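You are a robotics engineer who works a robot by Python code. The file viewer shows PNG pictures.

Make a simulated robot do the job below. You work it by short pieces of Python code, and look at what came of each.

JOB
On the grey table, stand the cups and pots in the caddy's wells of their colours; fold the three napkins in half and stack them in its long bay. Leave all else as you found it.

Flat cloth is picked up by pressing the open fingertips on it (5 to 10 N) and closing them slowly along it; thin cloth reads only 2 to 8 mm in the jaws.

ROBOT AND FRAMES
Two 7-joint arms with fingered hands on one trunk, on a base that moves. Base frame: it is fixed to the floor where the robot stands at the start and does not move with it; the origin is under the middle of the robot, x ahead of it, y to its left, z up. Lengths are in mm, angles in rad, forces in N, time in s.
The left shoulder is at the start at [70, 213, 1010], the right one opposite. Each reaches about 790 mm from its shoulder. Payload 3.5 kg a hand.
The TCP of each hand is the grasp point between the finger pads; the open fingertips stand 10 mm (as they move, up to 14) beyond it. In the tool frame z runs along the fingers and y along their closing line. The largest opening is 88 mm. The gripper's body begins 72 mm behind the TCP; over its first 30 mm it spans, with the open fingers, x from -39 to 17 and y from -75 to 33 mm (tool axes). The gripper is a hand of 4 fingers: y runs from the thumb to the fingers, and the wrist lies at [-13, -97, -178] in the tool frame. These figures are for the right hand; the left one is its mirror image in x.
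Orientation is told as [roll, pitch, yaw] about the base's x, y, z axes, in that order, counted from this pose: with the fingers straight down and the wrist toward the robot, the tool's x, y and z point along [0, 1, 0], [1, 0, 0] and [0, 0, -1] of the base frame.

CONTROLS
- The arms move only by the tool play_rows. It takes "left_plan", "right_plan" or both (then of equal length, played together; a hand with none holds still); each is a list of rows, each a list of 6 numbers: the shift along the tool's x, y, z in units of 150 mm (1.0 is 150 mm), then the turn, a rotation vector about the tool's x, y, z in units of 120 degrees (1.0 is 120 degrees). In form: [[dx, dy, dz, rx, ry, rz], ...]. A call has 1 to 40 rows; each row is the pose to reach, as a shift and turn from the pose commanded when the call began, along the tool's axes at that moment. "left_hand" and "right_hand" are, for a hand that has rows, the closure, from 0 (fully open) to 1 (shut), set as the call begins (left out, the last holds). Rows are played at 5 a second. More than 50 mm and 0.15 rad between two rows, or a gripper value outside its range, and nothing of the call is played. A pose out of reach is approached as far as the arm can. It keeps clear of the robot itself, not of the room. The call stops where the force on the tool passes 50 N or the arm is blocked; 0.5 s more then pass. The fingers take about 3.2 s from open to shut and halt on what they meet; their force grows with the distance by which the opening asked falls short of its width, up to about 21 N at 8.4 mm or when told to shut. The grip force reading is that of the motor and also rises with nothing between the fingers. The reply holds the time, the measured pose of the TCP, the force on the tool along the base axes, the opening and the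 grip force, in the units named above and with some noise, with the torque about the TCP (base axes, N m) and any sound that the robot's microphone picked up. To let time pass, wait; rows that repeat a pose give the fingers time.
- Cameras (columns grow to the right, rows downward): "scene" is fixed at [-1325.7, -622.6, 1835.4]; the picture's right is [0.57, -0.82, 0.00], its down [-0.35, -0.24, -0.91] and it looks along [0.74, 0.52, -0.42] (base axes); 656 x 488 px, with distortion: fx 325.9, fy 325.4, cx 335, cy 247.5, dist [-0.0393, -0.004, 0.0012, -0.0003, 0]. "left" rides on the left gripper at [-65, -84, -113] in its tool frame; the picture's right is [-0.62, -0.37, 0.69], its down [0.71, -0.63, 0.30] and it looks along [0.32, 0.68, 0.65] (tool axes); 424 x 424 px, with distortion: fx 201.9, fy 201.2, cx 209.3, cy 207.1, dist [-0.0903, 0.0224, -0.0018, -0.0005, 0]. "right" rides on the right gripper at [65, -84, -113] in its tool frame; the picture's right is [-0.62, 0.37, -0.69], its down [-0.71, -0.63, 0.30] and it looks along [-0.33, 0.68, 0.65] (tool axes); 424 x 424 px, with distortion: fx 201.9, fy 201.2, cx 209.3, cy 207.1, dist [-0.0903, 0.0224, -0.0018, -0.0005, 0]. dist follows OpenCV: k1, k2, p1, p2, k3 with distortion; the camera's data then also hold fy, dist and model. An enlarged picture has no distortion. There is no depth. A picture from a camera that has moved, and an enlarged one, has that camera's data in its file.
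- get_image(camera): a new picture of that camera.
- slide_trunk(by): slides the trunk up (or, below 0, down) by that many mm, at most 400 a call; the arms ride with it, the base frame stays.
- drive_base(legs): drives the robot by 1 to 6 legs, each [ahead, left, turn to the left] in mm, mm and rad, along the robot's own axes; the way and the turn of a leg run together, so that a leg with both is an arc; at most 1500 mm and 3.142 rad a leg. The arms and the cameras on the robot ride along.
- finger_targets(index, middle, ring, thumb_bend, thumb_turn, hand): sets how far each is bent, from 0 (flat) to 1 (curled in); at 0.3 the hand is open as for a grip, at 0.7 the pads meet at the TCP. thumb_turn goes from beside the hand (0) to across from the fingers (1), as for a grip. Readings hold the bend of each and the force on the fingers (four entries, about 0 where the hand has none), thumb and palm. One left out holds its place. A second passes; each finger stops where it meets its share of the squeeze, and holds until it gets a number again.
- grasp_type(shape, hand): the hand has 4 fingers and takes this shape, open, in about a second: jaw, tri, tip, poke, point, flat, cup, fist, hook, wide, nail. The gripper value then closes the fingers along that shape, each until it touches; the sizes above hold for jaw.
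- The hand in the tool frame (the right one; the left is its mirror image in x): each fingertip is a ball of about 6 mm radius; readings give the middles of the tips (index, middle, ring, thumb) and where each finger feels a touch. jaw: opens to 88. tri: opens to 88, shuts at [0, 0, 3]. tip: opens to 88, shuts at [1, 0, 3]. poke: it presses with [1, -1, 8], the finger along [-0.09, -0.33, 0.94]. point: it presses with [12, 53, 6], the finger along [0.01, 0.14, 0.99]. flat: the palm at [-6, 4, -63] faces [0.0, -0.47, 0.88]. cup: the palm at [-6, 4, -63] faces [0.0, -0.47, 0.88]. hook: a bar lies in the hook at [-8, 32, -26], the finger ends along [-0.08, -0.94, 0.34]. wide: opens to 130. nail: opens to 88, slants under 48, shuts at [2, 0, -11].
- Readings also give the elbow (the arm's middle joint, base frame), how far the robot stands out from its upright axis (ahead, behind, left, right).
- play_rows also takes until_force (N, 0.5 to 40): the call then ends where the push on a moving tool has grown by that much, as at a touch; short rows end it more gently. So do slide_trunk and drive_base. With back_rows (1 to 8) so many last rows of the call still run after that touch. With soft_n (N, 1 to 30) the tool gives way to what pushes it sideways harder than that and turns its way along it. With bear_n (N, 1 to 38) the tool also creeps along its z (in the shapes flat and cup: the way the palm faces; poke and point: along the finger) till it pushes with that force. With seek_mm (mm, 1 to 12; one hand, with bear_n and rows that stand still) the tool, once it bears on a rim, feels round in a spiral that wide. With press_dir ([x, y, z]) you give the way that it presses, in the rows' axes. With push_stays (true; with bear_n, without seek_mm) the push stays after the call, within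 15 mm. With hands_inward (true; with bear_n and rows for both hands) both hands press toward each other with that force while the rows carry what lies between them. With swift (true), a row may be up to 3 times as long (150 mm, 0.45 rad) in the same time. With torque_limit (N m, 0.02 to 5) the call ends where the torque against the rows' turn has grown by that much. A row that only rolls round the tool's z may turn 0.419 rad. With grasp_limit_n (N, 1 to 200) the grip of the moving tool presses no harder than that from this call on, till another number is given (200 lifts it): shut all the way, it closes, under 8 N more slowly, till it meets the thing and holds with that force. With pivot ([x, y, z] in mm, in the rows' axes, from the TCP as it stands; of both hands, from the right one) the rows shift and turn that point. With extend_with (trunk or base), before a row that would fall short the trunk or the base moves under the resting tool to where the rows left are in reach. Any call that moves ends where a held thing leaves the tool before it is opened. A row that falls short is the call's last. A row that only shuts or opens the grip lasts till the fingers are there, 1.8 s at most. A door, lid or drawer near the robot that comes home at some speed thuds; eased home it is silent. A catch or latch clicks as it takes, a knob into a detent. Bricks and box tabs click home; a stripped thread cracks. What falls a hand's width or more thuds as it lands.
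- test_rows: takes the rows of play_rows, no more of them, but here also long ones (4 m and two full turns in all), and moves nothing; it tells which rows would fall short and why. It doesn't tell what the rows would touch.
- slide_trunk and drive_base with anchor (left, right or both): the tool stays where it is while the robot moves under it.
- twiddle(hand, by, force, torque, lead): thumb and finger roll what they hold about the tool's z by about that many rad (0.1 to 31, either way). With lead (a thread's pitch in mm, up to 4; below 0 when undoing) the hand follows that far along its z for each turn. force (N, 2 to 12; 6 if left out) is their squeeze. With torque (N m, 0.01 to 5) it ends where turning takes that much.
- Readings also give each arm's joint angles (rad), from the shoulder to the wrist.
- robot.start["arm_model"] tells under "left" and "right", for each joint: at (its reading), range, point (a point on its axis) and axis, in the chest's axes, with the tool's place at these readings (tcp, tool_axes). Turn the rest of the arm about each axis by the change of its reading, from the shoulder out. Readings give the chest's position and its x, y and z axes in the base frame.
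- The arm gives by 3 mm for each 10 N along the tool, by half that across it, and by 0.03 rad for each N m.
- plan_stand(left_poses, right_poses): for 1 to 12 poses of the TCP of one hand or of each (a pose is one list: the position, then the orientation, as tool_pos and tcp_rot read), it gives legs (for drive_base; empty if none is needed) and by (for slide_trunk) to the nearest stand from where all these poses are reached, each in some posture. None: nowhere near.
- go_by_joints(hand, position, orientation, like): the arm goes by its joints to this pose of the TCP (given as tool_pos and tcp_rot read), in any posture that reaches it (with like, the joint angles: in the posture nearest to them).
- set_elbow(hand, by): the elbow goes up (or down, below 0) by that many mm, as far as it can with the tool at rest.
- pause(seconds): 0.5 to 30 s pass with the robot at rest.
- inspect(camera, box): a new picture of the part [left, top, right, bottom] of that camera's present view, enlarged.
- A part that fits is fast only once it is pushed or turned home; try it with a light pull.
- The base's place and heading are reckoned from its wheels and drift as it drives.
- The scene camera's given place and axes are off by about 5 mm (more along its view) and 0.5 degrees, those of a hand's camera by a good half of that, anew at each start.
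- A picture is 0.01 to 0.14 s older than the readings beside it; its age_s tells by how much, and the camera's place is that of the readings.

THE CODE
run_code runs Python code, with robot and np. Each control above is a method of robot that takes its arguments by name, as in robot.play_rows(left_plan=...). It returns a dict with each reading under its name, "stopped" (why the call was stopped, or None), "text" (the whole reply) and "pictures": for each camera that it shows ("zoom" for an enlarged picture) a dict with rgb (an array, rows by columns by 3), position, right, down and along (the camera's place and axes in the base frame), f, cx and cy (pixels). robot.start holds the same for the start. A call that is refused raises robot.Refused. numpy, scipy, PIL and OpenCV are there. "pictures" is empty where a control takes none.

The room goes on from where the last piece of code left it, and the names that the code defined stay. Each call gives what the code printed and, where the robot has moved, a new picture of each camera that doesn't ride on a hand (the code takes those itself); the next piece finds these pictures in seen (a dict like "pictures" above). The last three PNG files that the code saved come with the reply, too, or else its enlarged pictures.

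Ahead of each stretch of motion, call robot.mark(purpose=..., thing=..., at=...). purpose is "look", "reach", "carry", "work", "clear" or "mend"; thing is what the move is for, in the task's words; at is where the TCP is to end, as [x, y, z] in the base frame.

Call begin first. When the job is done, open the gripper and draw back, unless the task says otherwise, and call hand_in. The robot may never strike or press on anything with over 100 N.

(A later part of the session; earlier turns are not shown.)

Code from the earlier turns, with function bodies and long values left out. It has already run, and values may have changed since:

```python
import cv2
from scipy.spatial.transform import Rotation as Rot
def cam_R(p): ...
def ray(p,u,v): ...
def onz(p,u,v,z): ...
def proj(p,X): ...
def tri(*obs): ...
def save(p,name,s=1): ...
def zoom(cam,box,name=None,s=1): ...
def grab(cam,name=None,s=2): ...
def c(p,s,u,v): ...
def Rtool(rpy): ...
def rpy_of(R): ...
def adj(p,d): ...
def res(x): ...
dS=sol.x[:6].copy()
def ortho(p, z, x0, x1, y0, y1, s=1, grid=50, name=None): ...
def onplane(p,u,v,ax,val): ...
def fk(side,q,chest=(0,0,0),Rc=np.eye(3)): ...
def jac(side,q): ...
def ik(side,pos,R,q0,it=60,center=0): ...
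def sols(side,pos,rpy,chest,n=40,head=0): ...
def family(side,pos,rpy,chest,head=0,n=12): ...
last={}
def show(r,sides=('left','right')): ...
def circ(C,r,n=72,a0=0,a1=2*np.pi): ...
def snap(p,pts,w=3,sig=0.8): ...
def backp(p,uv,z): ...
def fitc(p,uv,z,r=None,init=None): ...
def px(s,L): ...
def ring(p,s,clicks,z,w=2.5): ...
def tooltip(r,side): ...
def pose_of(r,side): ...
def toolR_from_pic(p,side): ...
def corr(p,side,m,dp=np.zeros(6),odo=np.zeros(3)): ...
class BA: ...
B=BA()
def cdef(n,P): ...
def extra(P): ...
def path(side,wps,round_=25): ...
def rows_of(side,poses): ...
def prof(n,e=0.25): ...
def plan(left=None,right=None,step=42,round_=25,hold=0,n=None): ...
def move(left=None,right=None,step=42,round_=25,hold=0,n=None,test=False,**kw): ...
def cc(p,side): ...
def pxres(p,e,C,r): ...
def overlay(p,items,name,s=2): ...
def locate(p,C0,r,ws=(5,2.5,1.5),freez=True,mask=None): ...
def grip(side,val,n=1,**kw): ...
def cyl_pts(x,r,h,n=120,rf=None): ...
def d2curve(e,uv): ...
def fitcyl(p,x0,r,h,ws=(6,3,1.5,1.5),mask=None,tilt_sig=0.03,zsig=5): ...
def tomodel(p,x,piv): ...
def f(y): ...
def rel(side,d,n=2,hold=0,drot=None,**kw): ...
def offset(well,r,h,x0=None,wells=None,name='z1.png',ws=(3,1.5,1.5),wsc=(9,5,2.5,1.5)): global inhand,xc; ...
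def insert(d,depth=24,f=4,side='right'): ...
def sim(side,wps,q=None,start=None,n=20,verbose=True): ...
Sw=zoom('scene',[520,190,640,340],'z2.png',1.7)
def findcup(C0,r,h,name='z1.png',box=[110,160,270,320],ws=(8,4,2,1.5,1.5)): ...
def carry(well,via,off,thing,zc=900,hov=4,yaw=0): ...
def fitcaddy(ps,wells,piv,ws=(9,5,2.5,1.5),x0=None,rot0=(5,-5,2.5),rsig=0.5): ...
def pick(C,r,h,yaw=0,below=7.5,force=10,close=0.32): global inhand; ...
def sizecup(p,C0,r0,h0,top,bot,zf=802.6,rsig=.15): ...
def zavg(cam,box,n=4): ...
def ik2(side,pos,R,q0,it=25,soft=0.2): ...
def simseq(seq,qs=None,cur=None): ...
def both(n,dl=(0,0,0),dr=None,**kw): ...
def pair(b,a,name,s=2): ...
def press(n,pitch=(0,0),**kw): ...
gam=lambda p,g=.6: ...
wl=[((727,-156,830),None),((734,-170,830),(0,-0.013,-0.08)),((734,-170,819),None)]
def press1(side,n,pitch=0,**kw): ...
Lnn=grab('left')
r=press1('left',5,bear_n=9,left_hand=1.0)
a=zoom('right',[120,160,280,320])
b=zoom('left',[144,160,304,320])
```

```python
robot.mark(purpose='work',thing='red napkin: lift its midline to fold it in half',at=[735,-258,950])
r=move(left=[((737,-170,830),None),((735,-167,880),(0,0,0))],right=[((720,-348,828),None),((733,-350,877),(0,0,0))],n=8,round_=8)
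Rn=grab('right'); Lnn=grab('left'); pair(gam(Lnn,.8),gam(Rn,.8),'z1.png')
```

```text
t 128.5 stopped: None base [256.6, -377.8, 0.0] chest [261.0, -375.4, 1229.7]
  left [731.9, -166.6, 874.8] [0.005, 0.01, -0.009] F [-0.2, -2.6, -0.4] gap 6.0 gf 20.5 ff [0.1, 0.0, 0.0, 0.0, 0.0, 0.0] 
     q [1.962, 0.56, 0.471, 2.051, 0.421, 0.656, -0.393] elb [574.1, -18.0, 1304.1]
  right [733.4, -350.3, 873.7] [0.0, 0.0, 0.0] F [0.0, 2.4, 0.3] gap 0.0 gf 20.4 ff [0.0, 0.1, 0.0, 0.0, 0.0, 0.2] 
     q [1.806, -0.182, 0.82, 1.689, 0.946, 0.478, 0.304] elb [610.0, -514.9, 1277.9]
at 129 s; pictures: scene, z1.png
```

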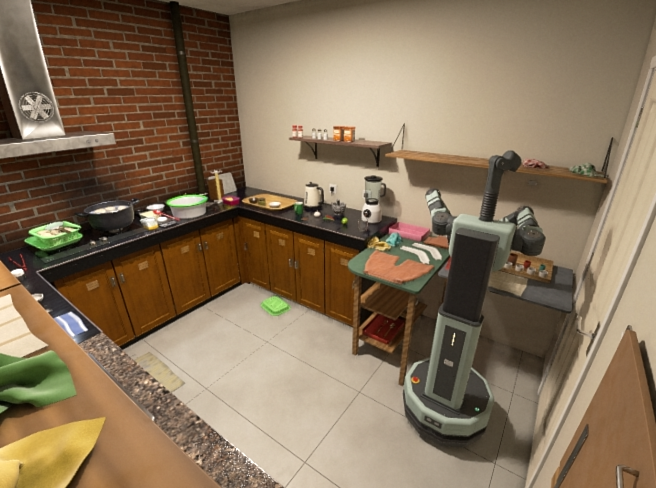

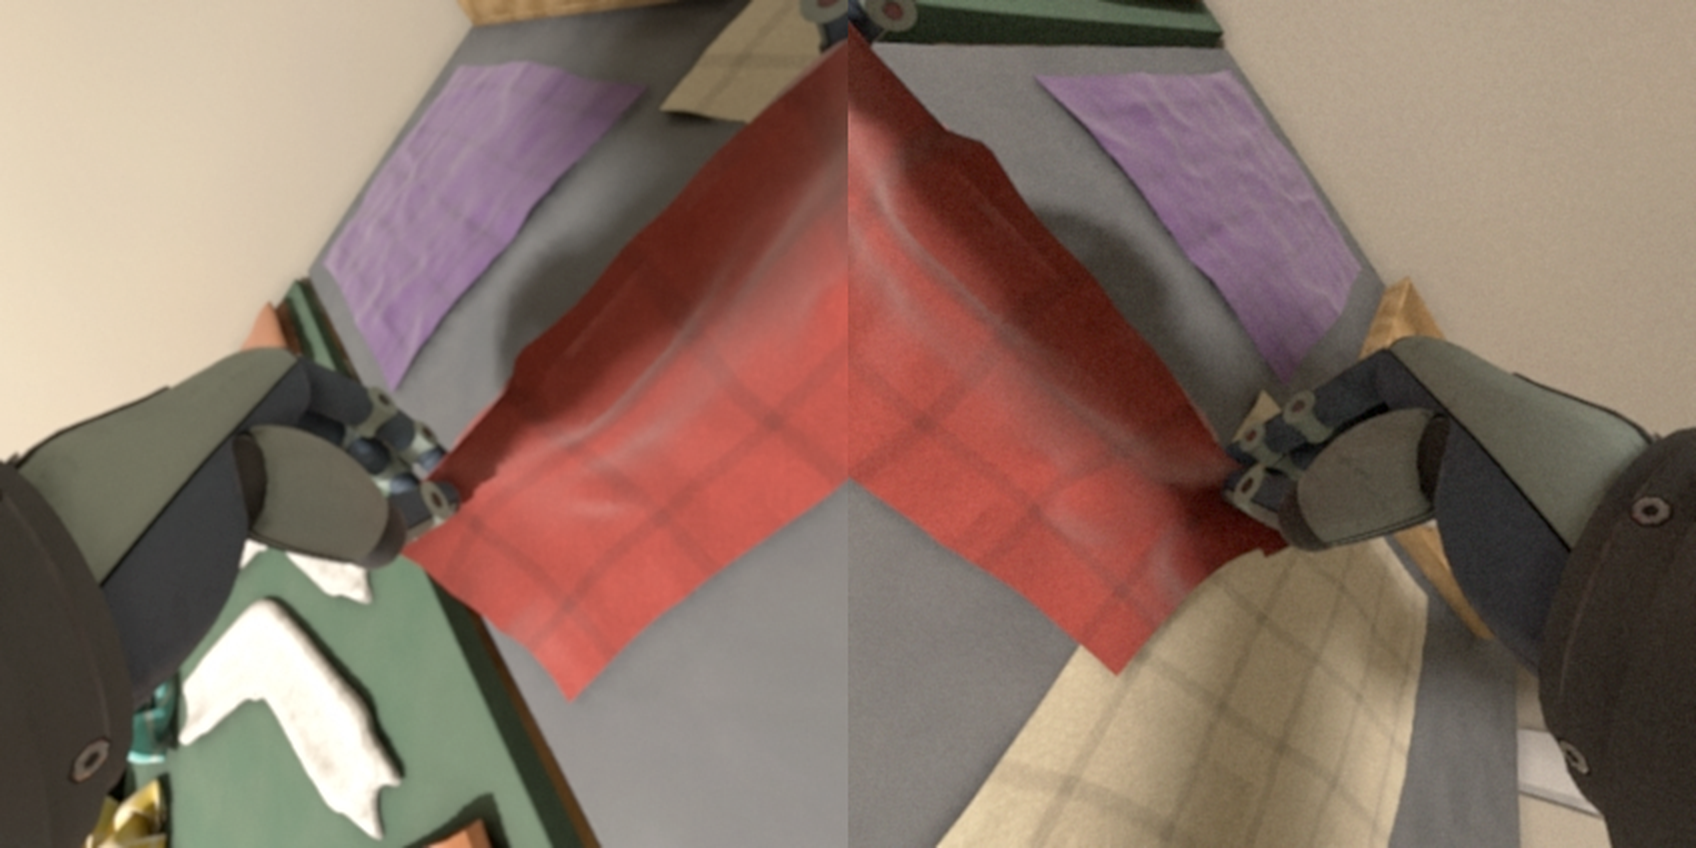

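```python
def simseq(seq,half=91,qs=None,cur=None):
    qs=qs or {s:np.array(last[s+'_joint angles']) for s in('left','right')}
    ch=np.array(last['chest position']); cur=cur or {s:(np.array(last[s+'_tool_pos'])-ch,0.) for s in qs}
    for nm,(cx,cy,cz,hd),(x,yc,z) in seq:
        o=[]; Rc=Rot.from_euler('z',hd).as_matrix(); chest=np.array([cx,cy,cz],float)
        for s,sg in(('left',1),('right',-1)):
            tg=Rc.T@(np.array([x,yc+sg*half,z])-chest); mm=9; em=0; p0,y0=cur[s]; ymin=1e9
            for u in np.linspace(0,1,9)[1:]:
                qs[s],e,pts,mg=ik2(s,p0+(tg-p0)*u,Rtool((0,0,y0+(-hd-y0)*u)),qs[s],soft=.17); mm=min(mm,mg); em=max(em,e)
            cur[s]=(tg,-hd); o.append(f"{s[0]} e{em:.3f} mg {mm:.2f} q2 {qs[s][1]:.2f} q4 {qs[s][3]:.2f} q5 {qs[s][4]:.2f} elb {(Rc@pts[3]+chest).round()}")
        print(f'{nm:8s}|',' | '.join(o))
for Q_ in ((490,-470,1230,0),(470,-440,1190,0),(490,-440,1230,-.15)):
    print(Q_); Q2=(420,-380,Q_[2],0)
    simseq([('overbay',Q_,(1040,-586,1020)),('low',Q_,(1010,-586,905)),('end',Q_,(1115,-586,822)),('up',Q_,(1090,-586,930)),('purple',Q2,(1002,-259,930)),('purple',Q2,(1002,-259,812)),('lift',Q2,(1030,-259,950)),('bay',Q_,(1030,-586,950)),('end',Q_,(1115,-586,832))])
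```

```text
(490, -470, 1230, 0)
overbay | l e0.000 mg 0.32 q2 -0.08 q4 1.53 q5 0.94 elb [ 820. -303. 1361.] | r e0.000 mg 0.32 q2 0.56 q4 1.89 q5 0.65 elb [ 771. -822. 1381.]
low     | l e0.000 mg 0.25 q2 -0.15 q4 1.55 q5 0.87 elb [ 840. -321. 1294.] | r e0.000 mg 0.59 q2 0.55 q4 1.91 q5 0.47 elb [ 805. -822. 1316.]
end     | l e0.000 mg 0.11 q2 -0.29 q4 0.69 q5 0.64 elb [ 831. -358. 1174.] | r e0.000 mg 0.68 q2 0.33 q4 1.21 q5 0.30 elb [ 843. -763. 1223.]
up      | l e0.000 mg 0.14 q2 -0.15 q4 1.18 q5 0.82 elb [ 844. -321. 1277.] | r e0.000 mg 0.75 q2 0.45 q4 1.58 q5 0.48 elb [ 819. -795. 1313.]
purple  | l e0.000 mg 0.34 q2 0.50 q4 1.67 q5 0.51 elb [ 742.  -38. 1315.] | r e0.000 mg 0.26 q2 -0.14 q4 1.28 q5 0.83 elb [ 773. -527. 1287.]
purple  | l e0.000 mg 0.82 q2 0.42 q4 1.43 q5 0.30 elb [ 766.  -60. 1229.] | r e0.000 mg 0.17 q2 -0.23 q4 1.00 q5 0.68 elb [ 770. -505. 1194.]
lift    | l e0.000 mg 0.83 q2 0.46 q4 1.55 q5 0.52 elb [ 746.  -49. 1319.] | r e0.000 mg 0.18 q2 -0.17 q4 1.14 q5 0.82 elb [ 771. -521. 1288.]
bay     | l e0.000 mg 0.30 q2 -0.10 q4 1.52 q5 0.93 elb [ 838. -307. 1314.] | r e0.000 mg 0.34 q2 0.57 q4 1.88 q5 0.57 elb [ 794. -825. 1339.]
end     | l e0.000 mg 0.13 q2 -0.27 q4 0.73 q5 0.66 elb [ 834. -353. 1182.] | r e0.000 mg 0.69 q2 0.36 q4 1.24 q5 0.33 elb [ 842. -768. 1229.]
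(470, -440, 1190, 0)
overbay | l e0.000 mg 0.22 q2 -0.18 q4 1.32 q5 0.97 elb [ 790. -301. 1328.] | r e0.000 mg 0.34 q2 0.61 q4 1.79 q5 0.67 elb [ 734. -805. 1351.]
low     | l e0.000 mg 0.18 q2 -0.22 q4 1.42 q5 0.90 elb [ 811. -311. 1270.] | r e0.000 mg 0.64 q2 0.64 q4 1.87 q5 0.50 elb [ 763. -814. 1295.]
end     | l e0.128 mg 0.00 q2 -0.40 q4 0.37 q5 0.68 elb [ 797. -354. 1122.] | r e0.000 mg 0.71 q2 0.40 q4 1.19 q5 0.33 elb [ 818. -750. 1204.]
up      | l e0.001 mg 0.00 q2 -0.22 q4 0.92 q5 0.96 elb [ 819. -314. 1229.] | r e0.000 mg 0.81 q2 0.50 q4 1.51 q5 0.50 elb [ 787. -779. 1289.]
purple  | l e0.000 mg 0.31 q2 0.63 q4 1.69 q5 0.73 elb [ 727.   -8. 1269.] | r e0.000 mg 0.27 q2 -0.13 q4 1.33 q5 0.87 elb [ 766. -531. 1276.]
purple  | l e0.000 mg 0.76 q2 0.56 q4 1.52 q5 0.48 elb [ 750.  -26. 1197.] | r e0.000 mg 0.20 q2 -0.21 q4 1.13 q5 0.72 elb [ 774. -512. 1189.]
lift    | l e0.000 mg 0.72 q2 0.58 q4 1.56 q5 0.74 elb [ 734.  -22. 1274.] | r e0.000 mg 0.21 q2 -0.15 q4 1.18 q5 0.85 elb [ 765. -524. 1276.]
bay     | l e0.000 mg 0.28 q2 -0.13 q4 1.32 q5 1.08 elb [ 818. -287. 1266.] | r e0.000 mg 0.36 q2 0.64 q4 1.82 q5 0.59 elb [ 754. -813. 1314.]
end     | l e0.073 mg 0.00 q2 -0.40 q4 0.36 q5 0.75 elb [ 796. -357. 1128.] | r e0.000 mg 0.75 q2 0.41 q4 1.21 q5 0.35 elb [ 816. -755. 1210.]
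(490, -440, 1230, -0.15)
overbay | l e0.000 mg 0.40 q2 0.00 q4 1.62 q5 1.00 elb [ 845. -298. 1368.] | r e0.000 mg 0.31 q2 0.42 q4 1.74 q5 0.57 elb [ 745. -797. 1375.]
low     | l e0.000 mg 0.32 q2 -0.08 q4 1.62 q5 0.93 elb [ 865. -323. 1299.] | r e0.000 mg 0.74 q2 0.42 q4 1.77 q5 0.41 elb [ 773. -803. 1311.]
end     | l e0.000 mg 0.23 q2 -0.17 q4 0.89 q5 0.66 elb [ 863. -347. 1195.] | r e0.000 mg 0.57 q2 0.17 q4 0.98 q5 0.29 elb [ 811. -736. 1202.]
up      | l e0.000 mg 0.24 q2 -0.08 q4 1.31 q5 0.82 elb [ 866. -321. 1295.] | r e0.000 mg 0.59 q2 0.30 q4 1.40 q5 0.43 elb [ 792. -770. 1301.]
purple  | l e0.000 mg 0.40 q2 0.43 q4 1.67 q5 0.43 elb [ 745.  -53. 1328.] | r e0.000 mg 0.26 q2 -0.14 q4 1.28 q5 0.83 elb [ 772. -527. 1287.]
purple  | l e0.000 mg 0.76 q2 0.36 q4 1.43 q5 0.26 elb [ 770.  -73. 1237.] | r e0.000 mg 0.17 q2 -0.23 q4 1.00 q5 0.68 elb [ 770. -505. 1194.]
lift    | l e0.000 mg 0.77 q2 0.40 q4 1.55 q5 0.44 elb [ 748.  -63. 1331.] | r e0.000 mg 0.18 q2 -0.17 q4 1.14 q5 0.82 elb [ 771. -521. 1288.]
bay     | l e0.000 mg 0.34 q2 -0.06 q4 1.61 q5 0.92 elb [ 857. -316. 1331.] | r e0.000 mg 0.32 q2 0.43 q4 1.73 q5 0.49 elb [ 764. -802. 1333.]
end     | l e0.000 mg 0.23 q2 -0.17 q4 0.93 q5 0.66 elb [ 864. -347. 1206.] | r e0.000 mg 0.59 q2 0.19 q4 1.02 q5 0.31 elb [ 810. -740. 1210.]
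at 129 s; pictures: none, as the robot has not moved
```

```python
for Q_,Q2 in (((540,-390,1230,-.3),(450,-380,1230,0)),((520,-400,1230,-.25),(450,-380,1230,0)),((530,-385,1230,-.38),(450,-380,1230,0))):
    print(Q_)
    simseq([('overbay',Q_,(1040,-586,1020)),('low',Q_,(1010,-586,905)),('end',Q_,(1120,-586,822)),('up',Q_,(1090,-586,930)),('purple',Q2,(1002,-259,930)),('purple',Q2,(1002,-259,812)),('lift',Q2,(1030,-259,950)),('bay',Q_,(1030,-586,950)),('end',Q_,(1120,-586,832))])
sw=adj(Sw,dS); print('elbow edge',onplane(*c(sw,1.7,432,190),0,619)+[0,7,0],'elbow was y -640')
print('casing',onplane(*c(sw,1.7,545,512),0,790)+[0,7,0], onplane(*c(sw,1.7,720,50),0,790)+[0,7,0])
```

```text
(540, -390, 1230, -0.3)
overbay | l e0.000 mg 0.33 q2 0.01 q4 1.80 q5 1.13 elb [ 906. -299. 1381.] | r e0.000 mg 0.31 q2 0.42 q4 1.79 q5 0.50 elb [ 737. -780. 1379.]
low     | l e0.000 mg 0.28 q2 -0.12 q4 1.78 q5 1.09 elb [ 921. -341. 1306.] | r e0.000 mg 0.69 q2 0.43 q4 1.82 q5 0.33 elb [ 764. -792. 1312.]
end     | l e0.000 mg 0.29 q2 -0.11 q4 1.20 q5 0.76 elb [ 933. -338. 1222.] | r e0.000 mg 0.55 q2 0.15 q4 1.04 q5 0.24 elb [ 816. -724. 1205.]
up      | l e0.000 mg 0.30 q2 -0.04 q4 1.55 q5 0.94 elb [ 929. -318. 1315.] | r e0.000 mg 0.57 q2 0.29 q4 1.47 q5 0.38 elb [ 790. -759. 1305.]
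purple  | l e0.000 mg 0.42 q2 0.45 q4 1.81 q5 0.43 elb [ 767.  -47. 1339.] | r e0.000 mg 0.28 q2 -0.12 q4 1.43 q5 0.89 elb [ 802. -534. 1296.]
purple  | l e0.000 mg 0.72 q2 0.38 q4 1.58 q5 0.24 elb [ 797.  -66. 1248.] | r e0.000 mg 0.20 q2 -0.21 q4 1.18 q5 0.72 elb [ 803. -512. 1206.]
lift    | l e0.000 mg 0.79 q2 0.43 q4 1.71 q5 0.44 elb [ 768.  -54. 1344.] | r e0.000 mg 0.21 q2 -0.13 q4 1.32 q5 0.86 elb [ 800. -531. 1301.]
bay     | l e0.000 mg 0.32 q2 -0.08 q4 1.79 q5 1.05 elb [ 913. -327. 1344.] | r e0.000 mg 0.35 q2 0.43 q4 1.79 q5 0.43 elb [ 756. -790. 1334.]
end     | l e0.000 mg 0.28 q2 -0.12 q4 1.23 q5 0.76 elb [ 933. -340. 1233.] | r e0.000 mg 0.57 q2 0.17 q4 1.07 q5 0.27 elb [ 815. -729. 1212.]
(520, -400, 1230, -0.25)
overbay | l e0.000 mg 0.38 q2 -0.00 q4 1.71 q5 1.09 elb [ 883. -295. 1375.] | r e0.000 mg 0.31 q2 0.43 q4 1.76 q5 0.51 elb [ 736. -782. 1376.]
low     | l e0.000 mg 0.29 q2 -0.11 q4 1.70 q5 1.04 elb [ 900. -330. 1302.] | r e0.000 mg 0.72 q2 0.43 q4 1.79 q5 0.35 elb [ 763. -792. 1311.]
end     | l e0.000 mg 0.26 q2 -0.15 q4 1.06 q5 0.73 elb [ 906. -338. 1210.] | r e0.000 mg 0.55 q2 0.15 q4 0.98 q5 0.25 elb [ 812. -722. 1201.]
up      | l e0.000 mg 0.27 q2 -0.06 q4 1.44 q5 0.90 elb [ 905. -316. 1307.] | r e0.000 mg 0.58 q2 0.30 q4 1.43 q5 0.38 elb [ 787. -758. 1302.]
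purple  | l e0.000 mg 0.41 q2 0.46 q4 1.81 q5 0.43 elb [ 767.  -45. 1338.] | r e0.000 mg 0.28 q2 -0.12 q4 1.44 q5 0.88 elb [ 802. -533. 1297.]
purple  | l e0.000 mg 0.72 q2 0.39 q4 1.58 q5 0.25 elb [ 797.  -64. 1247.] | r e0.000 mg 0.19 q2 -0.21 q4 1.18 q5 0.72 elb [ 803. -511. 1206.]
lift    | l e0.000 mg 0.80 q2 0.44 q4 1.71 q5 0.45 elb [ 768.  -53. 1343.] | r e0.000 mg 0.21 q2 -0.13 q4 1.32 q5 0.86 elb [ 800. -531. 1301.]
bay     | l e0.000 mg 0.32 q2 -0.08 q4 1.71 q5 1.00 elb [ 892. -320. 1338.] | r e0.000 mg 0.35 q2 0.44 q4 1.75 q5 0.44 elb [ 755. -791. 1333.]
end     | l e0.000 mg 0.25 q2 -0.15 q4 1.09 q5 0.72 elb [ 906. -339. 1221.] | r e0.000 mg 0.57 q2 0.17 q4 1.01 q5 0.28 elb [ 810. -726. 1208.]
(530, -385, 1230, -0.38)
overbay | l e0.000 mg 0.33 q2 0.09 q4 1.84 q5 1.13 elb [ 910. -301. 1384.] | r e0.000 mg 0.30 q2 0.30 q4 1.65 q5 0.47 elb [ 724. -764. 1371.]
low     | l e0.000 mg 0.34 q2 -0.04 q4 1.81 q5 1.09 elb [ 925. -345. 1309.] | r e0.000 mg 0.71 q2 0.31 q4 1.69 q5 0.32 elb [ 745. -777. 1306.]
end     | l e0.000 mg 0.37 q2 -0.02 q4 1.24 q5 0.76 elb [ 939. -341. 1227.] | r e0.000 mg 0.40 q2 -0.00 q4 0.79 q5 0.25 elb [ 793. -698. 1182.]
up      | l e0.000 mg 0.39 q2 0.04 q4 1.59 q5 0.94 elb [ 934. -321. 1319.] | r e0.000 mg 0.43 q2 0.16 q4 1.30 q5 0.37 elb [ 773. -740. 1292.]
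purple  | l e0.000 mg 0.50 q2 0.46 q4 1.81 q5 0.43 elb [ 767.  -46. 1339.] | r e0.000 mg 0.28 q2 -0.12 q4 1.43 q5 0.89 elb [ 802. -534. 1296.]
purple  | l e0.000 mg 0.72 q2 0.39 q4 1.58 q5 0.24 elb [ 797.  -65. 1248.] | r e0.000 mg 0.20 q2 -0.21 q4 1.18 q5 0.72 elb [ 803. -512. 1206.]
lift    | l e0.000 mg 0.80 q2 0.43 q4 1.71 q5 0.44 elb [ 768.  -54. 1344.] | r e0.000 mg 0.21 q2 -0.13 q4 1.32 q5 0.86 elb [ 800. -531. 1301.]
bay     | l e0.000 mg 0.40 q2 -0.00 q4 1.83 q5 1.05 elb [ 918. -331. 1347.] | r e0.000 mg 0.33 q2 0.31 q4 1.65 q5 0.41 elb [ 740. -774. 1328.]
end     | l e0.000 mg 0.37 q2 -0.03 q4 1.27 q5 0.76 elb [ 938. -343. 1238.] | r e0.000 mg 0.42 q2 0.01 q4 0.83 q5 0.28 elb [ 793. -703. 1191.]
elbow edge [ 619.   -687.95 1263.56] elbow was y -640
casing [ 790.   -878.27  886.59] [ 790.   -878.71 1393.52]
at 129 s; pictures: none, as the robot has not moved
```

```python
Sh=zoom('scene',[550,135,630,195],'z1.png',1.5); Sh2=zoom('scene',[370,115,450,175],'z2.png',1.5)
```

```text
at 129 s; pictures: z1.png, z2.png
```

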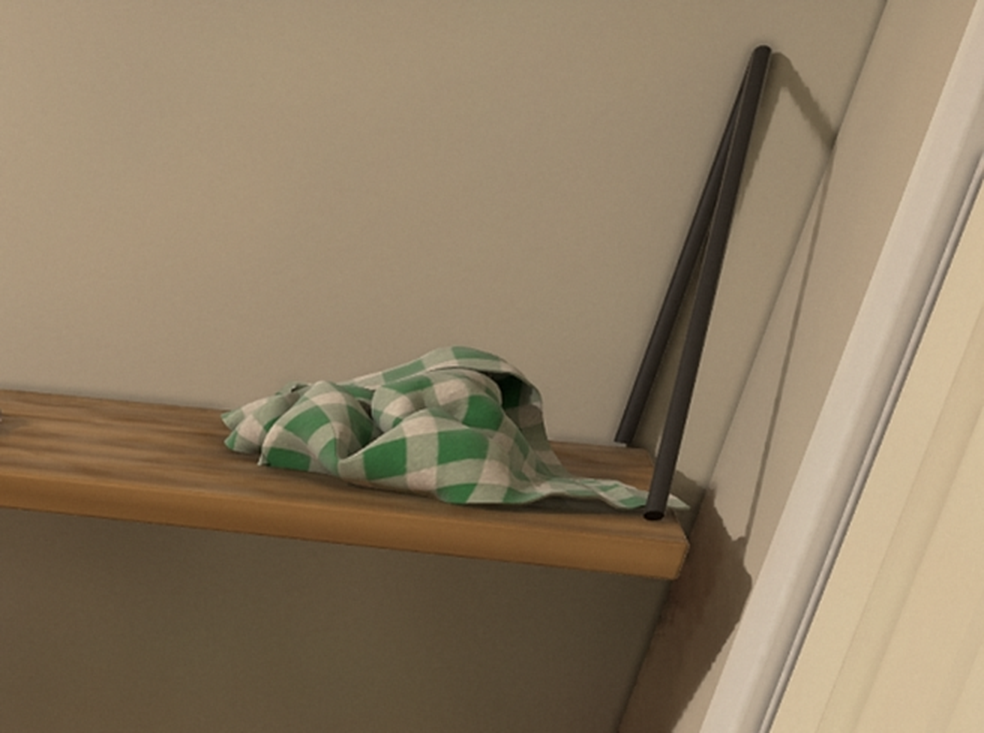

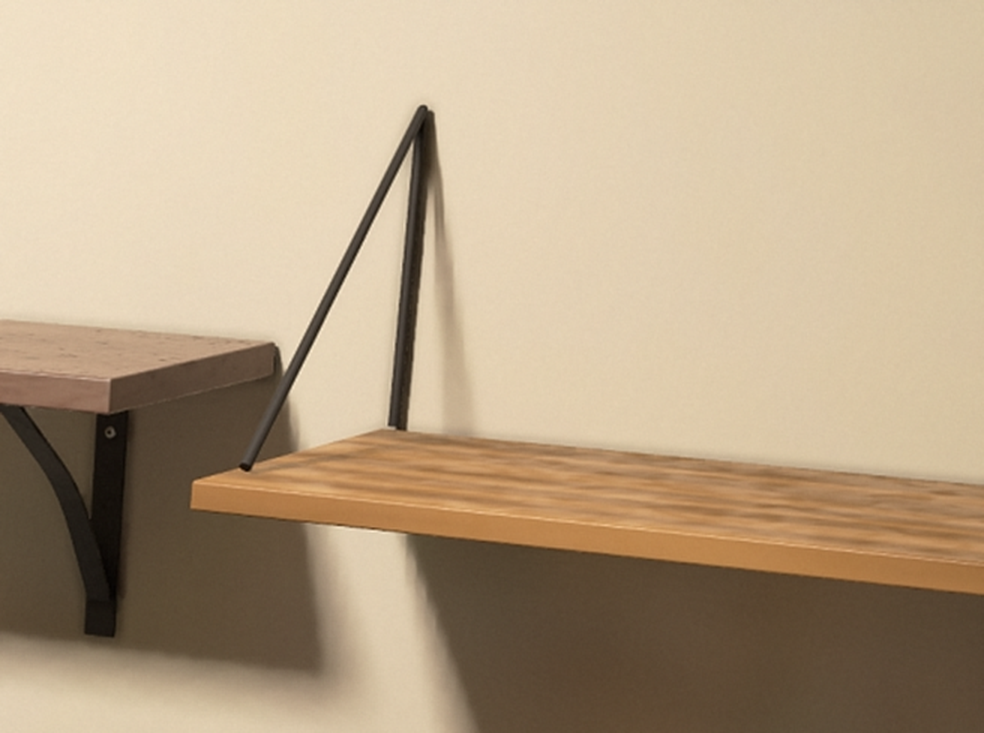

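```python
s1,s2=adj(Sh,dS),adj(Sh2,dS)
b1=onplane(*c(s1,1.5,650,450),0,1190); print(b1,onz(*c(s1,1.5,688,541),b1[2]),onplane(*c(s1,1.5,678,579),0,onz(*c(s1,1.5,688,541),b1[2])[0]))
b2=onplane(*c(s2,1.5,383,429),0,1190); print(b2,onz(*c(s2,1.5,194,481),b2[2]))
for Q_,Q2 in (((480,-400,1170,-.3),(430,-380,1170,0)),((490,-400,1150,-.3),(430,-380,1150,0)),((500,-395,1190,-.33),(430,-380,1190,0))):
    print(Q_)
    simseq([('overbay',Q_,(1040,-586,1010)),('low',Q_,(1010,-586,905)),('end',Q_,(1120,-586,822)),('up',Q_,(1090,-586,930)),('purple',Q2,(1002,-259,930)),('purple',Q2,(1002,-259,812)),('lift',Q2,(1030,-259,950)),('bay',Q_,(1030,-586,950)),('end',Q_,(1120,-586,832))])
```

```text
[1190.   -866.27 1463.07] [ 919.51 -865.84 1463.07] [ 919.51 -867.26 1445.  ]
[1190.    474.56 1465.9 ] [ 911.09  475.03 1465.9 ]
(480, -400, 1170, -0.3)
overbay | l e0.000 mg 0.41 q2 0.07 q4 1.62 q5 1.06 elb [ 842. -287. 1338.] | r e0.000 mg 0.31 q2 0.29 q4 1.49 q5 0.56 elb [ 699. -757. 1323.]
low     | l e0.000 mg 0.41 q2 0.01 q4 1.70 q5 1.02 elb [ 864. -312. 1285.] | r e0.000 mg 0.70 q2 0.33 q4 1.62 q5 0.45 elb [ 714. -775. 1275.]
end     | l e0.000 mg 0.35 q2 -0.05 q4 1.07 q5 0.75 elb [ 881. -332. 1189.] | r e0.000 mg 0.40 q2 -0.00 q4 0.69 q5 0.34 elb [ 770. -692. 1146.]
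up      | l e0.000 mg 0.36 q2 0.03 q4 1.39 q5 0.90 elb [ 869. -308. 1278.] | r e0.000 mg 0.43 q2 0.16 q4 1.16 q5 0.46 elb [ 746. -732. 1253.]
purple  | l e0.000 mg 0.49 q2 0.49 q4 1.78 q5 0.55 elb [ 731.  -39. 1304.] | r e0.000 mg 0.29 q2 -0.11 q4 1.40 q5 0.90 elb [ 771. -536. 1273.]
purple  | l e0.000 mg 0.75 q2 0.44 q4 1.62 q5 0.37 elb [ 767.  -52. 1225.] | r e0.000 mg 0.22 q2 -0.19 q4 1.23 q5 0.76 elb [ 785. -517. 1190.]
lift    | l e0.000 mg 0.79 q2 0.45 q4 1.65 q5 0.56 elb [ 735.  -49. 1306.] | r e0.000 mg 0.23 q2 -0.13 q4 1.26 q5 0.88 elb [ 770. -530. 1273.]
bay     | l e0.000 mg 0.43 q2 0.03 q4 1.66 q5 1.00 elb [ 854. -303. 1312.] | r e0.000 mg 0.33 q2 0.32 q4 1.54 q5 0.52 elb [ 710. -769. 1292.]
end     | l e0.000 mg 0.35 q2 -0.05 q4 1.10 q5 0.75 elb [ 880. -332. 1198.] | r e0.000 mg 0.41 q2 0.01 q4 0.72 q5 0.37 elb [ 770. -695. 1154.]
(490, -400, 1150, -0.3)
overbay | l e0.000 mg 0.39 q2 0.08 q4 1.65 q5 1.08 elb [ 843. -284. 1332.] | r e0.000 mg 0.31 q2 0.32 q4 1.54 q5 0.60 elb [ 697. -761. 1314.]
low     | l e0.000 mg 0.39 q2 0.01 q4 1.76 q5 1.04 elb [ 867. -310. 1282.] | r e0.000 mg 0.73 q2 0.37 q4 1.69 q5 0.49 elb [ 713. -782. 1269.]
end     | l e0.000 mg 0.37 q2 -0.03 q4 1.18 q5 0.78 elb [ 890. -327. 1190.] | r e0.000 mg 0.46 q2 0.06 q4 0.86 q5 0.37 elb [ 777. -708. 1155.]
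up      | l e0.000 mg 0.38 q2 0.03 q4 1.45 q5 0.93 elb [ 872. -304. 1275.] | r e0.000 mg 0.48 q2 0.19 q4 1.24 q5 0.50 elb [ 747. -739. 1250.]
purple  | l e0.000 mg 0.49 q2 0.50 q4 1.79 q5 0.59 elb [ 723.  -37. 1294.] | r e0.000 mg 0.30 q2 -0.10 q4 1.41 q5 0.91 elb [ 766. -538. 1266.]
purple  | l e0.000 mg 0.74 q2 0.46 q4 1.66 q5 0.40 elb [ 762.  -48. 1219.] | r e0.000 mg 0.23 q2 -0.17 q4 1.28 q5 0.78 elb [ 784. -520. 1186.]
lift    | l e0.000 mg 0.74 q2 0.46 q4 1.65 q5 0.59 elb [ 728.  -48. 1296.] | r e0.000 mg 0.24 q2 -0.13 q4 1.26 q5 0.89 elb [ 765. -531. 1265.]
bay     | l e0.000 mg 0.44 q2 0.03 q4 1.71 q5 1.02 elb [ 855. -299. 1308.] | r e0.000 mg 0.34 q2 0.35 q4 1.60 q5 0.56 elb [ 709. -774. 1285.]
end     | l e0.000 mg 0.36 q2 -0.04 q4 1.20 q5 0.77 elb [ 889. -328. 1199.] | r e0.000 mg 0.47 q2 0.07 q4 0.89 q5 0.39 elb [ 775. -711. 1161.]
(500, -395, 1190, -0.33)
overbay | l e0.000 mg 0.38 q2 0.09 q4 1.72 q5 1.08 elb [ 869. -290. 1354.] | r e0.000 mg 0.30 q2 0.30 q4 1.57 q5 0.53 elb [ 709. -761. 1339.]
low     | l e0.000 mg 0.39 q2 0.00 q4 1.77 q5 1.05 elb [ 889. -323. 1295.] | r e0.000 mg 0.71 q2 0.33 q4 1.66 q5 0.41 elb [ 726. -777. 1287.]
end     | l e0.000 mg 0.37 q2 -0.03 q4 1.17 q5 0.75 elb [ 905. -333. 1205.] | r e0.000 mg 0.41 q2 0.01 q4 0.77 q5 0.31 elb [ 780. -698. 1163.]
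up      | l e0.000 mg 0.39 q2 0.04 q4 1.49 q5 0.92 elb [ 895. -309. 1295.] | r e0.000 mg 0.44 q2 0.16 q4 1.24 q5 0.43 elb [ 756. -737. 1268.]
purple  | l e0.000 mg 0.50 q2 0.48 q4 1.76 q5 0.51 elb [ 738.  -43. 1314.] | r e0.000 mg 0.28 q2 -0.12 q4 1.38 q5 0.88 elb [ 776. -534. 1279.]
purple  | l e0.000 mg 0.76 q2 0.42 q4 1.58 q5 0.33 elb [ 772.  -58. 1231.] | r e0.000 mg 0.20 q2 -0.20 q4 1.18 q5 0.74 elb [ 785. -514. 1194.]
lift    | l e0.000 mg 0.82 q2 0.44 q4 1.64 q5 0.52 elb [ 742.  -52. 1317.] | r e0.000 mg 0.21 q2 -0.14 q4 1.24 q5 0.86 elb [ 774. -528. 1280.]
bay     | l e0.000 mg 0.43 q2 0.03 q4 1.74 q5 1.02 elb [ 879. -310. 1326.] | r e0.000 mg 0.33 q2 0.32 q4 1.60 q5 0.48 elb [ 721. -772. 1306.]
end     | l e0.000 mg 0.37 q2 -0.03 q4 1.20 q5 0.75 elb [ 904. -333. 1215.] | r e0.000 mg 0.42 q2 0.02 q4 0.80 q5 0.34 elb [ 780. -702. 1171.]
at 129 s; pictures: none, as the robot has not moved
```

```python
ZOFF={'left':1.5,'right':-1.5}
def duo_plan(wps,step=40,round_=25,hold=0,n=None,uniform=False):
    """wps: (centre, yaw, half, pitch); both hands ride on one frame"""
    pl_,Rl=pose_of(last,'left'); pr_,Rr=pose_of(last,'right'); dv=pl_-pr_
    S=[np.r_[(pl_+pr_)/2,np.arctan2(-dv[0],dv[1]),np.hypot(dv[0],dv[1])/2,(last['left_tcp_rot'][1]+last['right_tcp_rot'][1])/2]]+[np.r_[w[0],w[1],w[2],w[3] if len(w)>3 else 0] for w in wps]; S=np.array(S,float)
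    L=np.r_[0,np.cumsum([max(np.linalg.norm(d[:3])+abs(d[3])*95,abs(d[3])*330,abs(d[5])*330,1e-3) for d in np.diff(S,axis=0)])]
    lin=lambda s:np.array([np.interp(s,L,S[:,k]) for k in range(6)])
    def at(s): w=min(round_,s,L[-1]-s); return np.mean([lin(s+d) for d in np.linspace(-w,w,9)],0)
    def hand(v,side): sg=1 if side=='left' else -1; return v[:3]+sg*v[4]*np.array([-np.sin(v[3]),np.cos(v[3]),0])+[0,0,ZOFF[side]],Rtool((0,v[5],v[3]))
    n=n or max(2,int(np.ceil(L[-1]/step/0.8))); us=list(np.arange(1,n+1)/n if uniform else prof(n))+[1]*hold; pl={}
    for side in('left','right'):
        p0,Rm0=pose_of(last,side); h0,H0=hand(S[0],side); dp=p0-h0; dr=Rot.from_matrix(Rm0@H0.T).as_rotvec(); ps=[]
        for u in us:
            h,H=hand(at(u*L[-1]),side); k=max(0,1-u*2); ps.append((h+dp*k,Rot.from_rotvec(dr*k).as_matrix()@H))
        pl[side+'_plan']=rows_of(side,ps)
    return pl
def duo(wps,step=40,round_=25,hold=0,n=None,test=False,uniform=False,**kw):
    pl=duo_plan(wps,step,round_,hold,n,uniform); t=robot.test_rows(**pl)
    if test or 'would fall short' in t['text']: print('TEST:',t['text'][:800]); return None
    r=show(robot.play_rows(**pl,**kw)); print('   spacing',round(np.linalg.norm(np.array(r['left_tool_pos'])-r['right_tool_pos']),1)); return r
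HALF=90
r=duo([((735,-260,945),0,HALF),((832,-385,1035),0.3,HALF)],step=30,round_=30,hold=1)
Rn=grab('right'); Lnn=grab('left'); pair(gam(Lnn,.8),gam(Rn,.8),'z1.png')
zoom('scene',[450,200,570,300],'z2.png',1.5);
```

```text
t 132.2 stopped: None base [256.6, -377.8, 0.0] chest [261.5, -377.2, 1229.5]
  left [805.9, -298.7, 1034.2] [0.005, 0.003, 0.298] F [-0.1, -0.4, 0.0] gap 6.0 gf 21.5 ff [0.1, 0.0, 0.0, 0.1, 0.0, 0.1] 
     q [2.227, 0.063, 0.819, 1.735, 1.004, 0.068, 0.309] elb [573.0, -166.0, 1393.9]
  right [858.1, -471.4, 1032.3] [0.002, 0.003, 0.298] F [0.3, 0.1, 0.3] gap 0.0 gf 20.9 ff [0.1, 0.0, 0.1, 0.0, 0.0, 0.0] 
     q [2.14, 0.328, 0.775, 1.6, 0.59, 0.021, -0.557] elb [579.1, -665.0, 1365.8]
   spacing 180.4
at 133 s; pictures: scene, z1.png, z2.png
```

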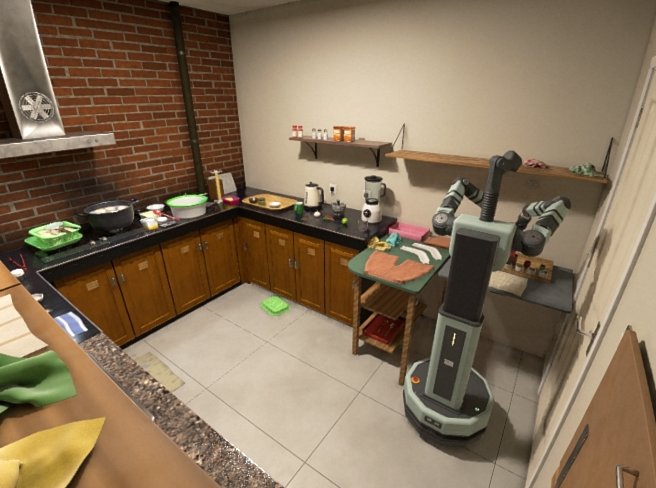

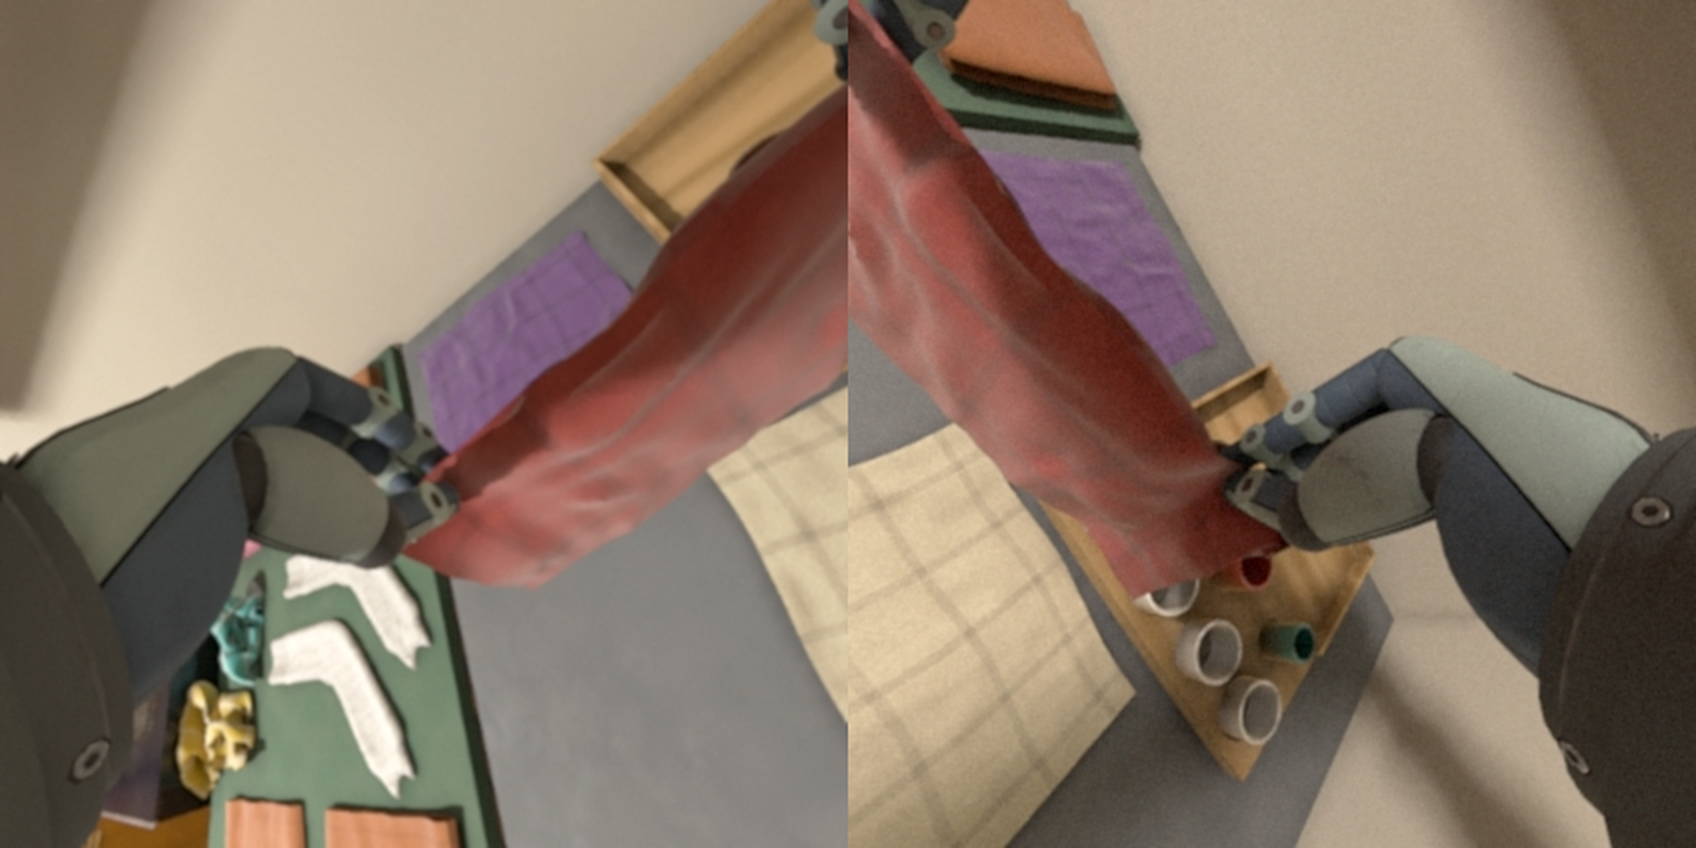

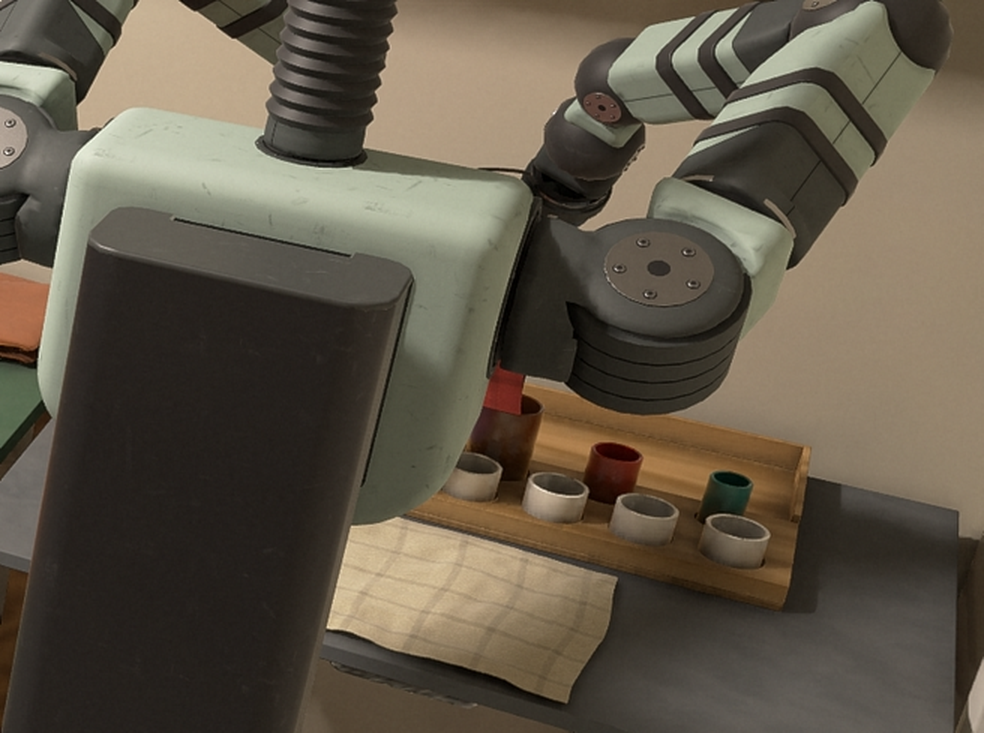

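```python
def scam(p): 
    d=B.P['scene'].copy(); d[3:]/=1000; q=adj(p,d); o=B.P['o0']; Ro=cv2.Rodrigues(np.array([0,0,o[2]/1000.]))[0]; q['position']=Ro@q['position']+np.r_[o[:2],0]
    for k in ('right','down','along'): q[k]=Ro@q[k]
    return q
Sx=zoom('scene',[495,235,525,258],'z2.png',1.5); Sy=zoom('scene',[450,200,570,300])
X,res_=tri(c(scam(Sy),1.5,520,413),c(cc(Rn,'right'),2,288,598)); p0,Rm0=pose_of(last,'right'); print(X,res_,'in tool',Rm0.T@(X-p0))
pl0,Rl0=pose_of(last,'left')
for dz in (105,115,125): print(dz,Rl0.T@(onz(*c(cc(Lnn,'left'),2,540,587),pl0[2]-dz)-pl0))
a=zoom('right',[90,190,250,350]); b=zoom('left',[174,190,334,350]); pair(gam(b),gam(a),'z1.png')
```

```text
[ 833.4  -509.2   937.09] [1.5, 1.5] in tool [-29.07 -34.42  95.26]
105 [ 31.93 -18.   105.22]
115 [ 36.41 -15.05 115.23]
125 [ 40.88 -12.11 125.24]
at 133 s; pictures: z2.png, z1.png
```

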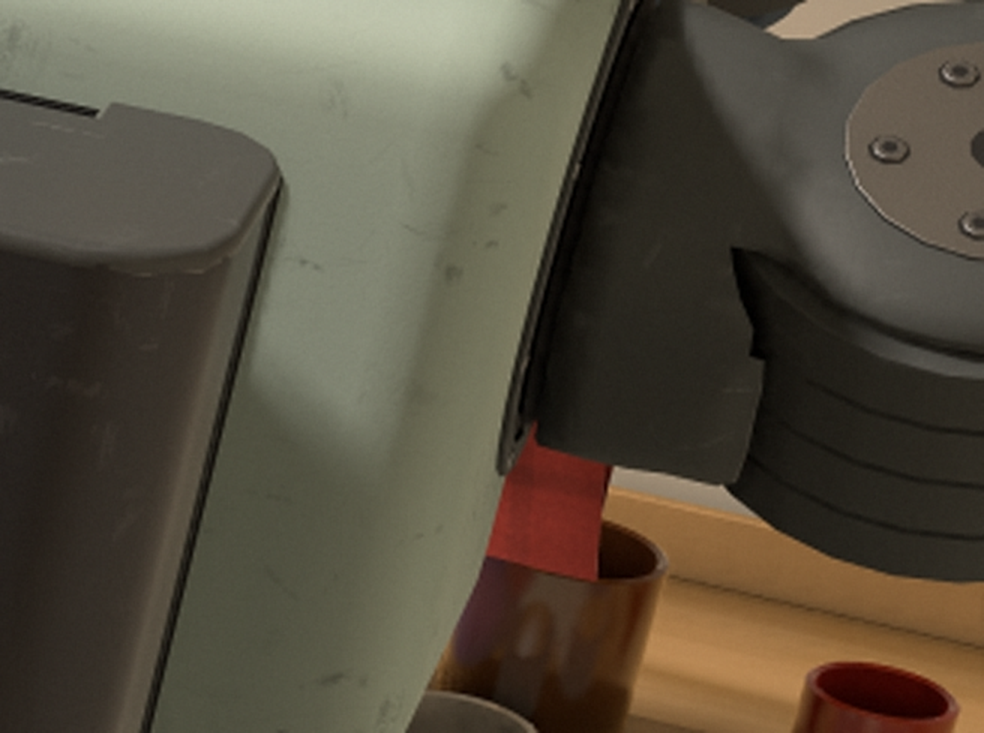

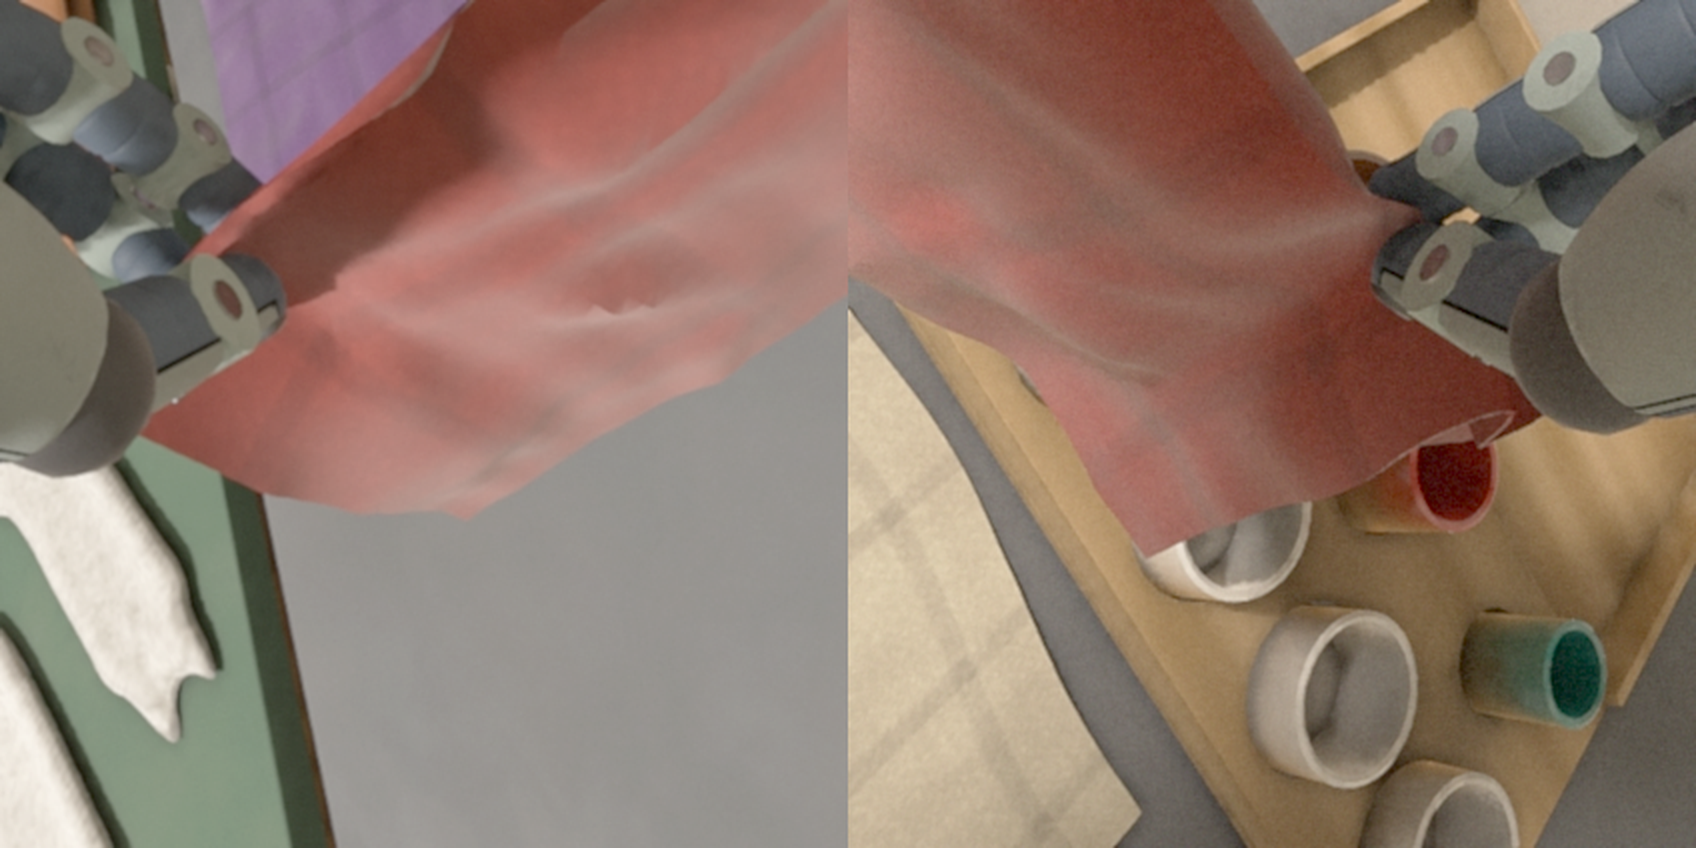

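```python
ch=np.array(last['chest position'])
def cur_now():
    ch=np.array(last['chest position']); hd=last['robot x, y, heading'][2]; Rc=Rot.from_euler('z',hd).as_matrix()
    return {s:(Rc.T@(np.array(last[s+'_tool_pos'])-ch),last[s+'_tcp_rot'][2]-hd) for s in('left','right')}
for Q_ in ((490,-400,1160,-.3),(480,-390,1160,-.35),(470,-390,1130,-.33)):
    print(Q_)
    simseq([('start',Q_,(910,-586,963)),('a',Q_,(1000,-586,925)),('b',Q_,(1060,-586,880)),('end',Q_,(1112,-586,830))],half=90,cur=cur_now())
```

```text
(490, -400, 1160, -0.3)
start   | l e0.000 mg 0.30 q2 -0.07 q4 2.09 q5 1.17 elb [ 821. -325. 1347.] | r e0.000 mg 0.36 q2 0.59 q4 2.15 q5 0.65 elb [ 640. -823. 1321.]
a       | l e0.000 mg 0.31 q2 -0.01 q4 1.80 q5 1.02 elb [ 857. -315. 1306.] | r e0.000 mg 0.41 q2 0.41 q4 1.74 q5 0.54 elb [ 704. -791. 1283.]
b       | l e0.000 mg 0.38 q2 -0.02 q4 1.54 q5 0.89 elb [ 877. -320. 1261.] | r e0.000 mg 0.66 q2 0.26 q4 1.38 q5 0.46 elb [ 745. -760. 1234.]
end     | l e0.000 mg 0.35 q2 -0.05 q4 1.22 q5 0.76 elb [ 887. -332. 1206.] | r e0.000 mg 0.49 q2 0.09 q4 0.93 q5 0.39 elb [ 774. -717. 1168.]
(480, -390, 1160, -0.35)
start   | l e0.000 mg 0.29 q2 -0.04 q4 2.08 q5 1.17 elb [ 820. -324. 1346.] | r e0.000 mg 0.46 q2 0.54 q4 2.05 q5 0.61 elb [ 626. -810. 1318.]
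a       | l e0.000 mg 0.31 q2 0.02 q4 1.79 q5 1.02 elb [ 856. -314. 1305.] | r e0.000 mg 0.51 q2 0.34 q4 1.63 q5 0.52 elb [ 690. -776. 1276.]
b       | l e0.000 mg 0.42 q2 0.02 q4 1.52 q5 0.89 elb [ 876. -319. 1260.] | r e0.000 mg 0.58 q2 0.18 q4 1.24 q5 0.45 elb [ 731. -742. 1223.]
end     | l e0.000 mg 0.39 q2 -0.02 q4 1.20 q5 0.76 elb [ 885. -331. 1204.] | r e0.000 mg 0.38 q2 -0.03 q4 0.69 q5 0.38 elb [ 758. -688. 1145.]
(470, -390, 1130, -0.33)
start   | l e0.000 mg 0.30 q2 -0.01 q4 2.03 q5 1.17 elb [ 800. -305. 1330.] | r e0.000 mg 0.48 q2 0.55 q4 2.03 q5 0.65 elb [ 611. -807. 1301.]
a       | l e0.000 mg 0.31 q2 0.03 q4 1.74 q5 1.03 elb [ 837. -302. 1289.] | r e0.000 mg 0.53 q2 0.35 q4 1.61 q5 0.55 elb [ 679. -772. 1261.]
b       | l e0.000 mg 0.41 q2 0.01 q4 1.48 q5 0.90 elb [ 858. -312. 1244.] | r e0.000 mg 0.60 q2 0.19 q4 1.24 q5 0.48 elb [ 722. -739. 1210.]
end     | l e0.000 mg 0.37 q2 -0.03 q4 1.16 q5 0.78 elb [ 870. -327. 1188.] | r e0.000 mg 0.39 q2 -0.01 q4 0.71 q5 0.41 elb [ 753. -688. 1133.]
at 133 s; pictures: none, as the robot has not moved
```

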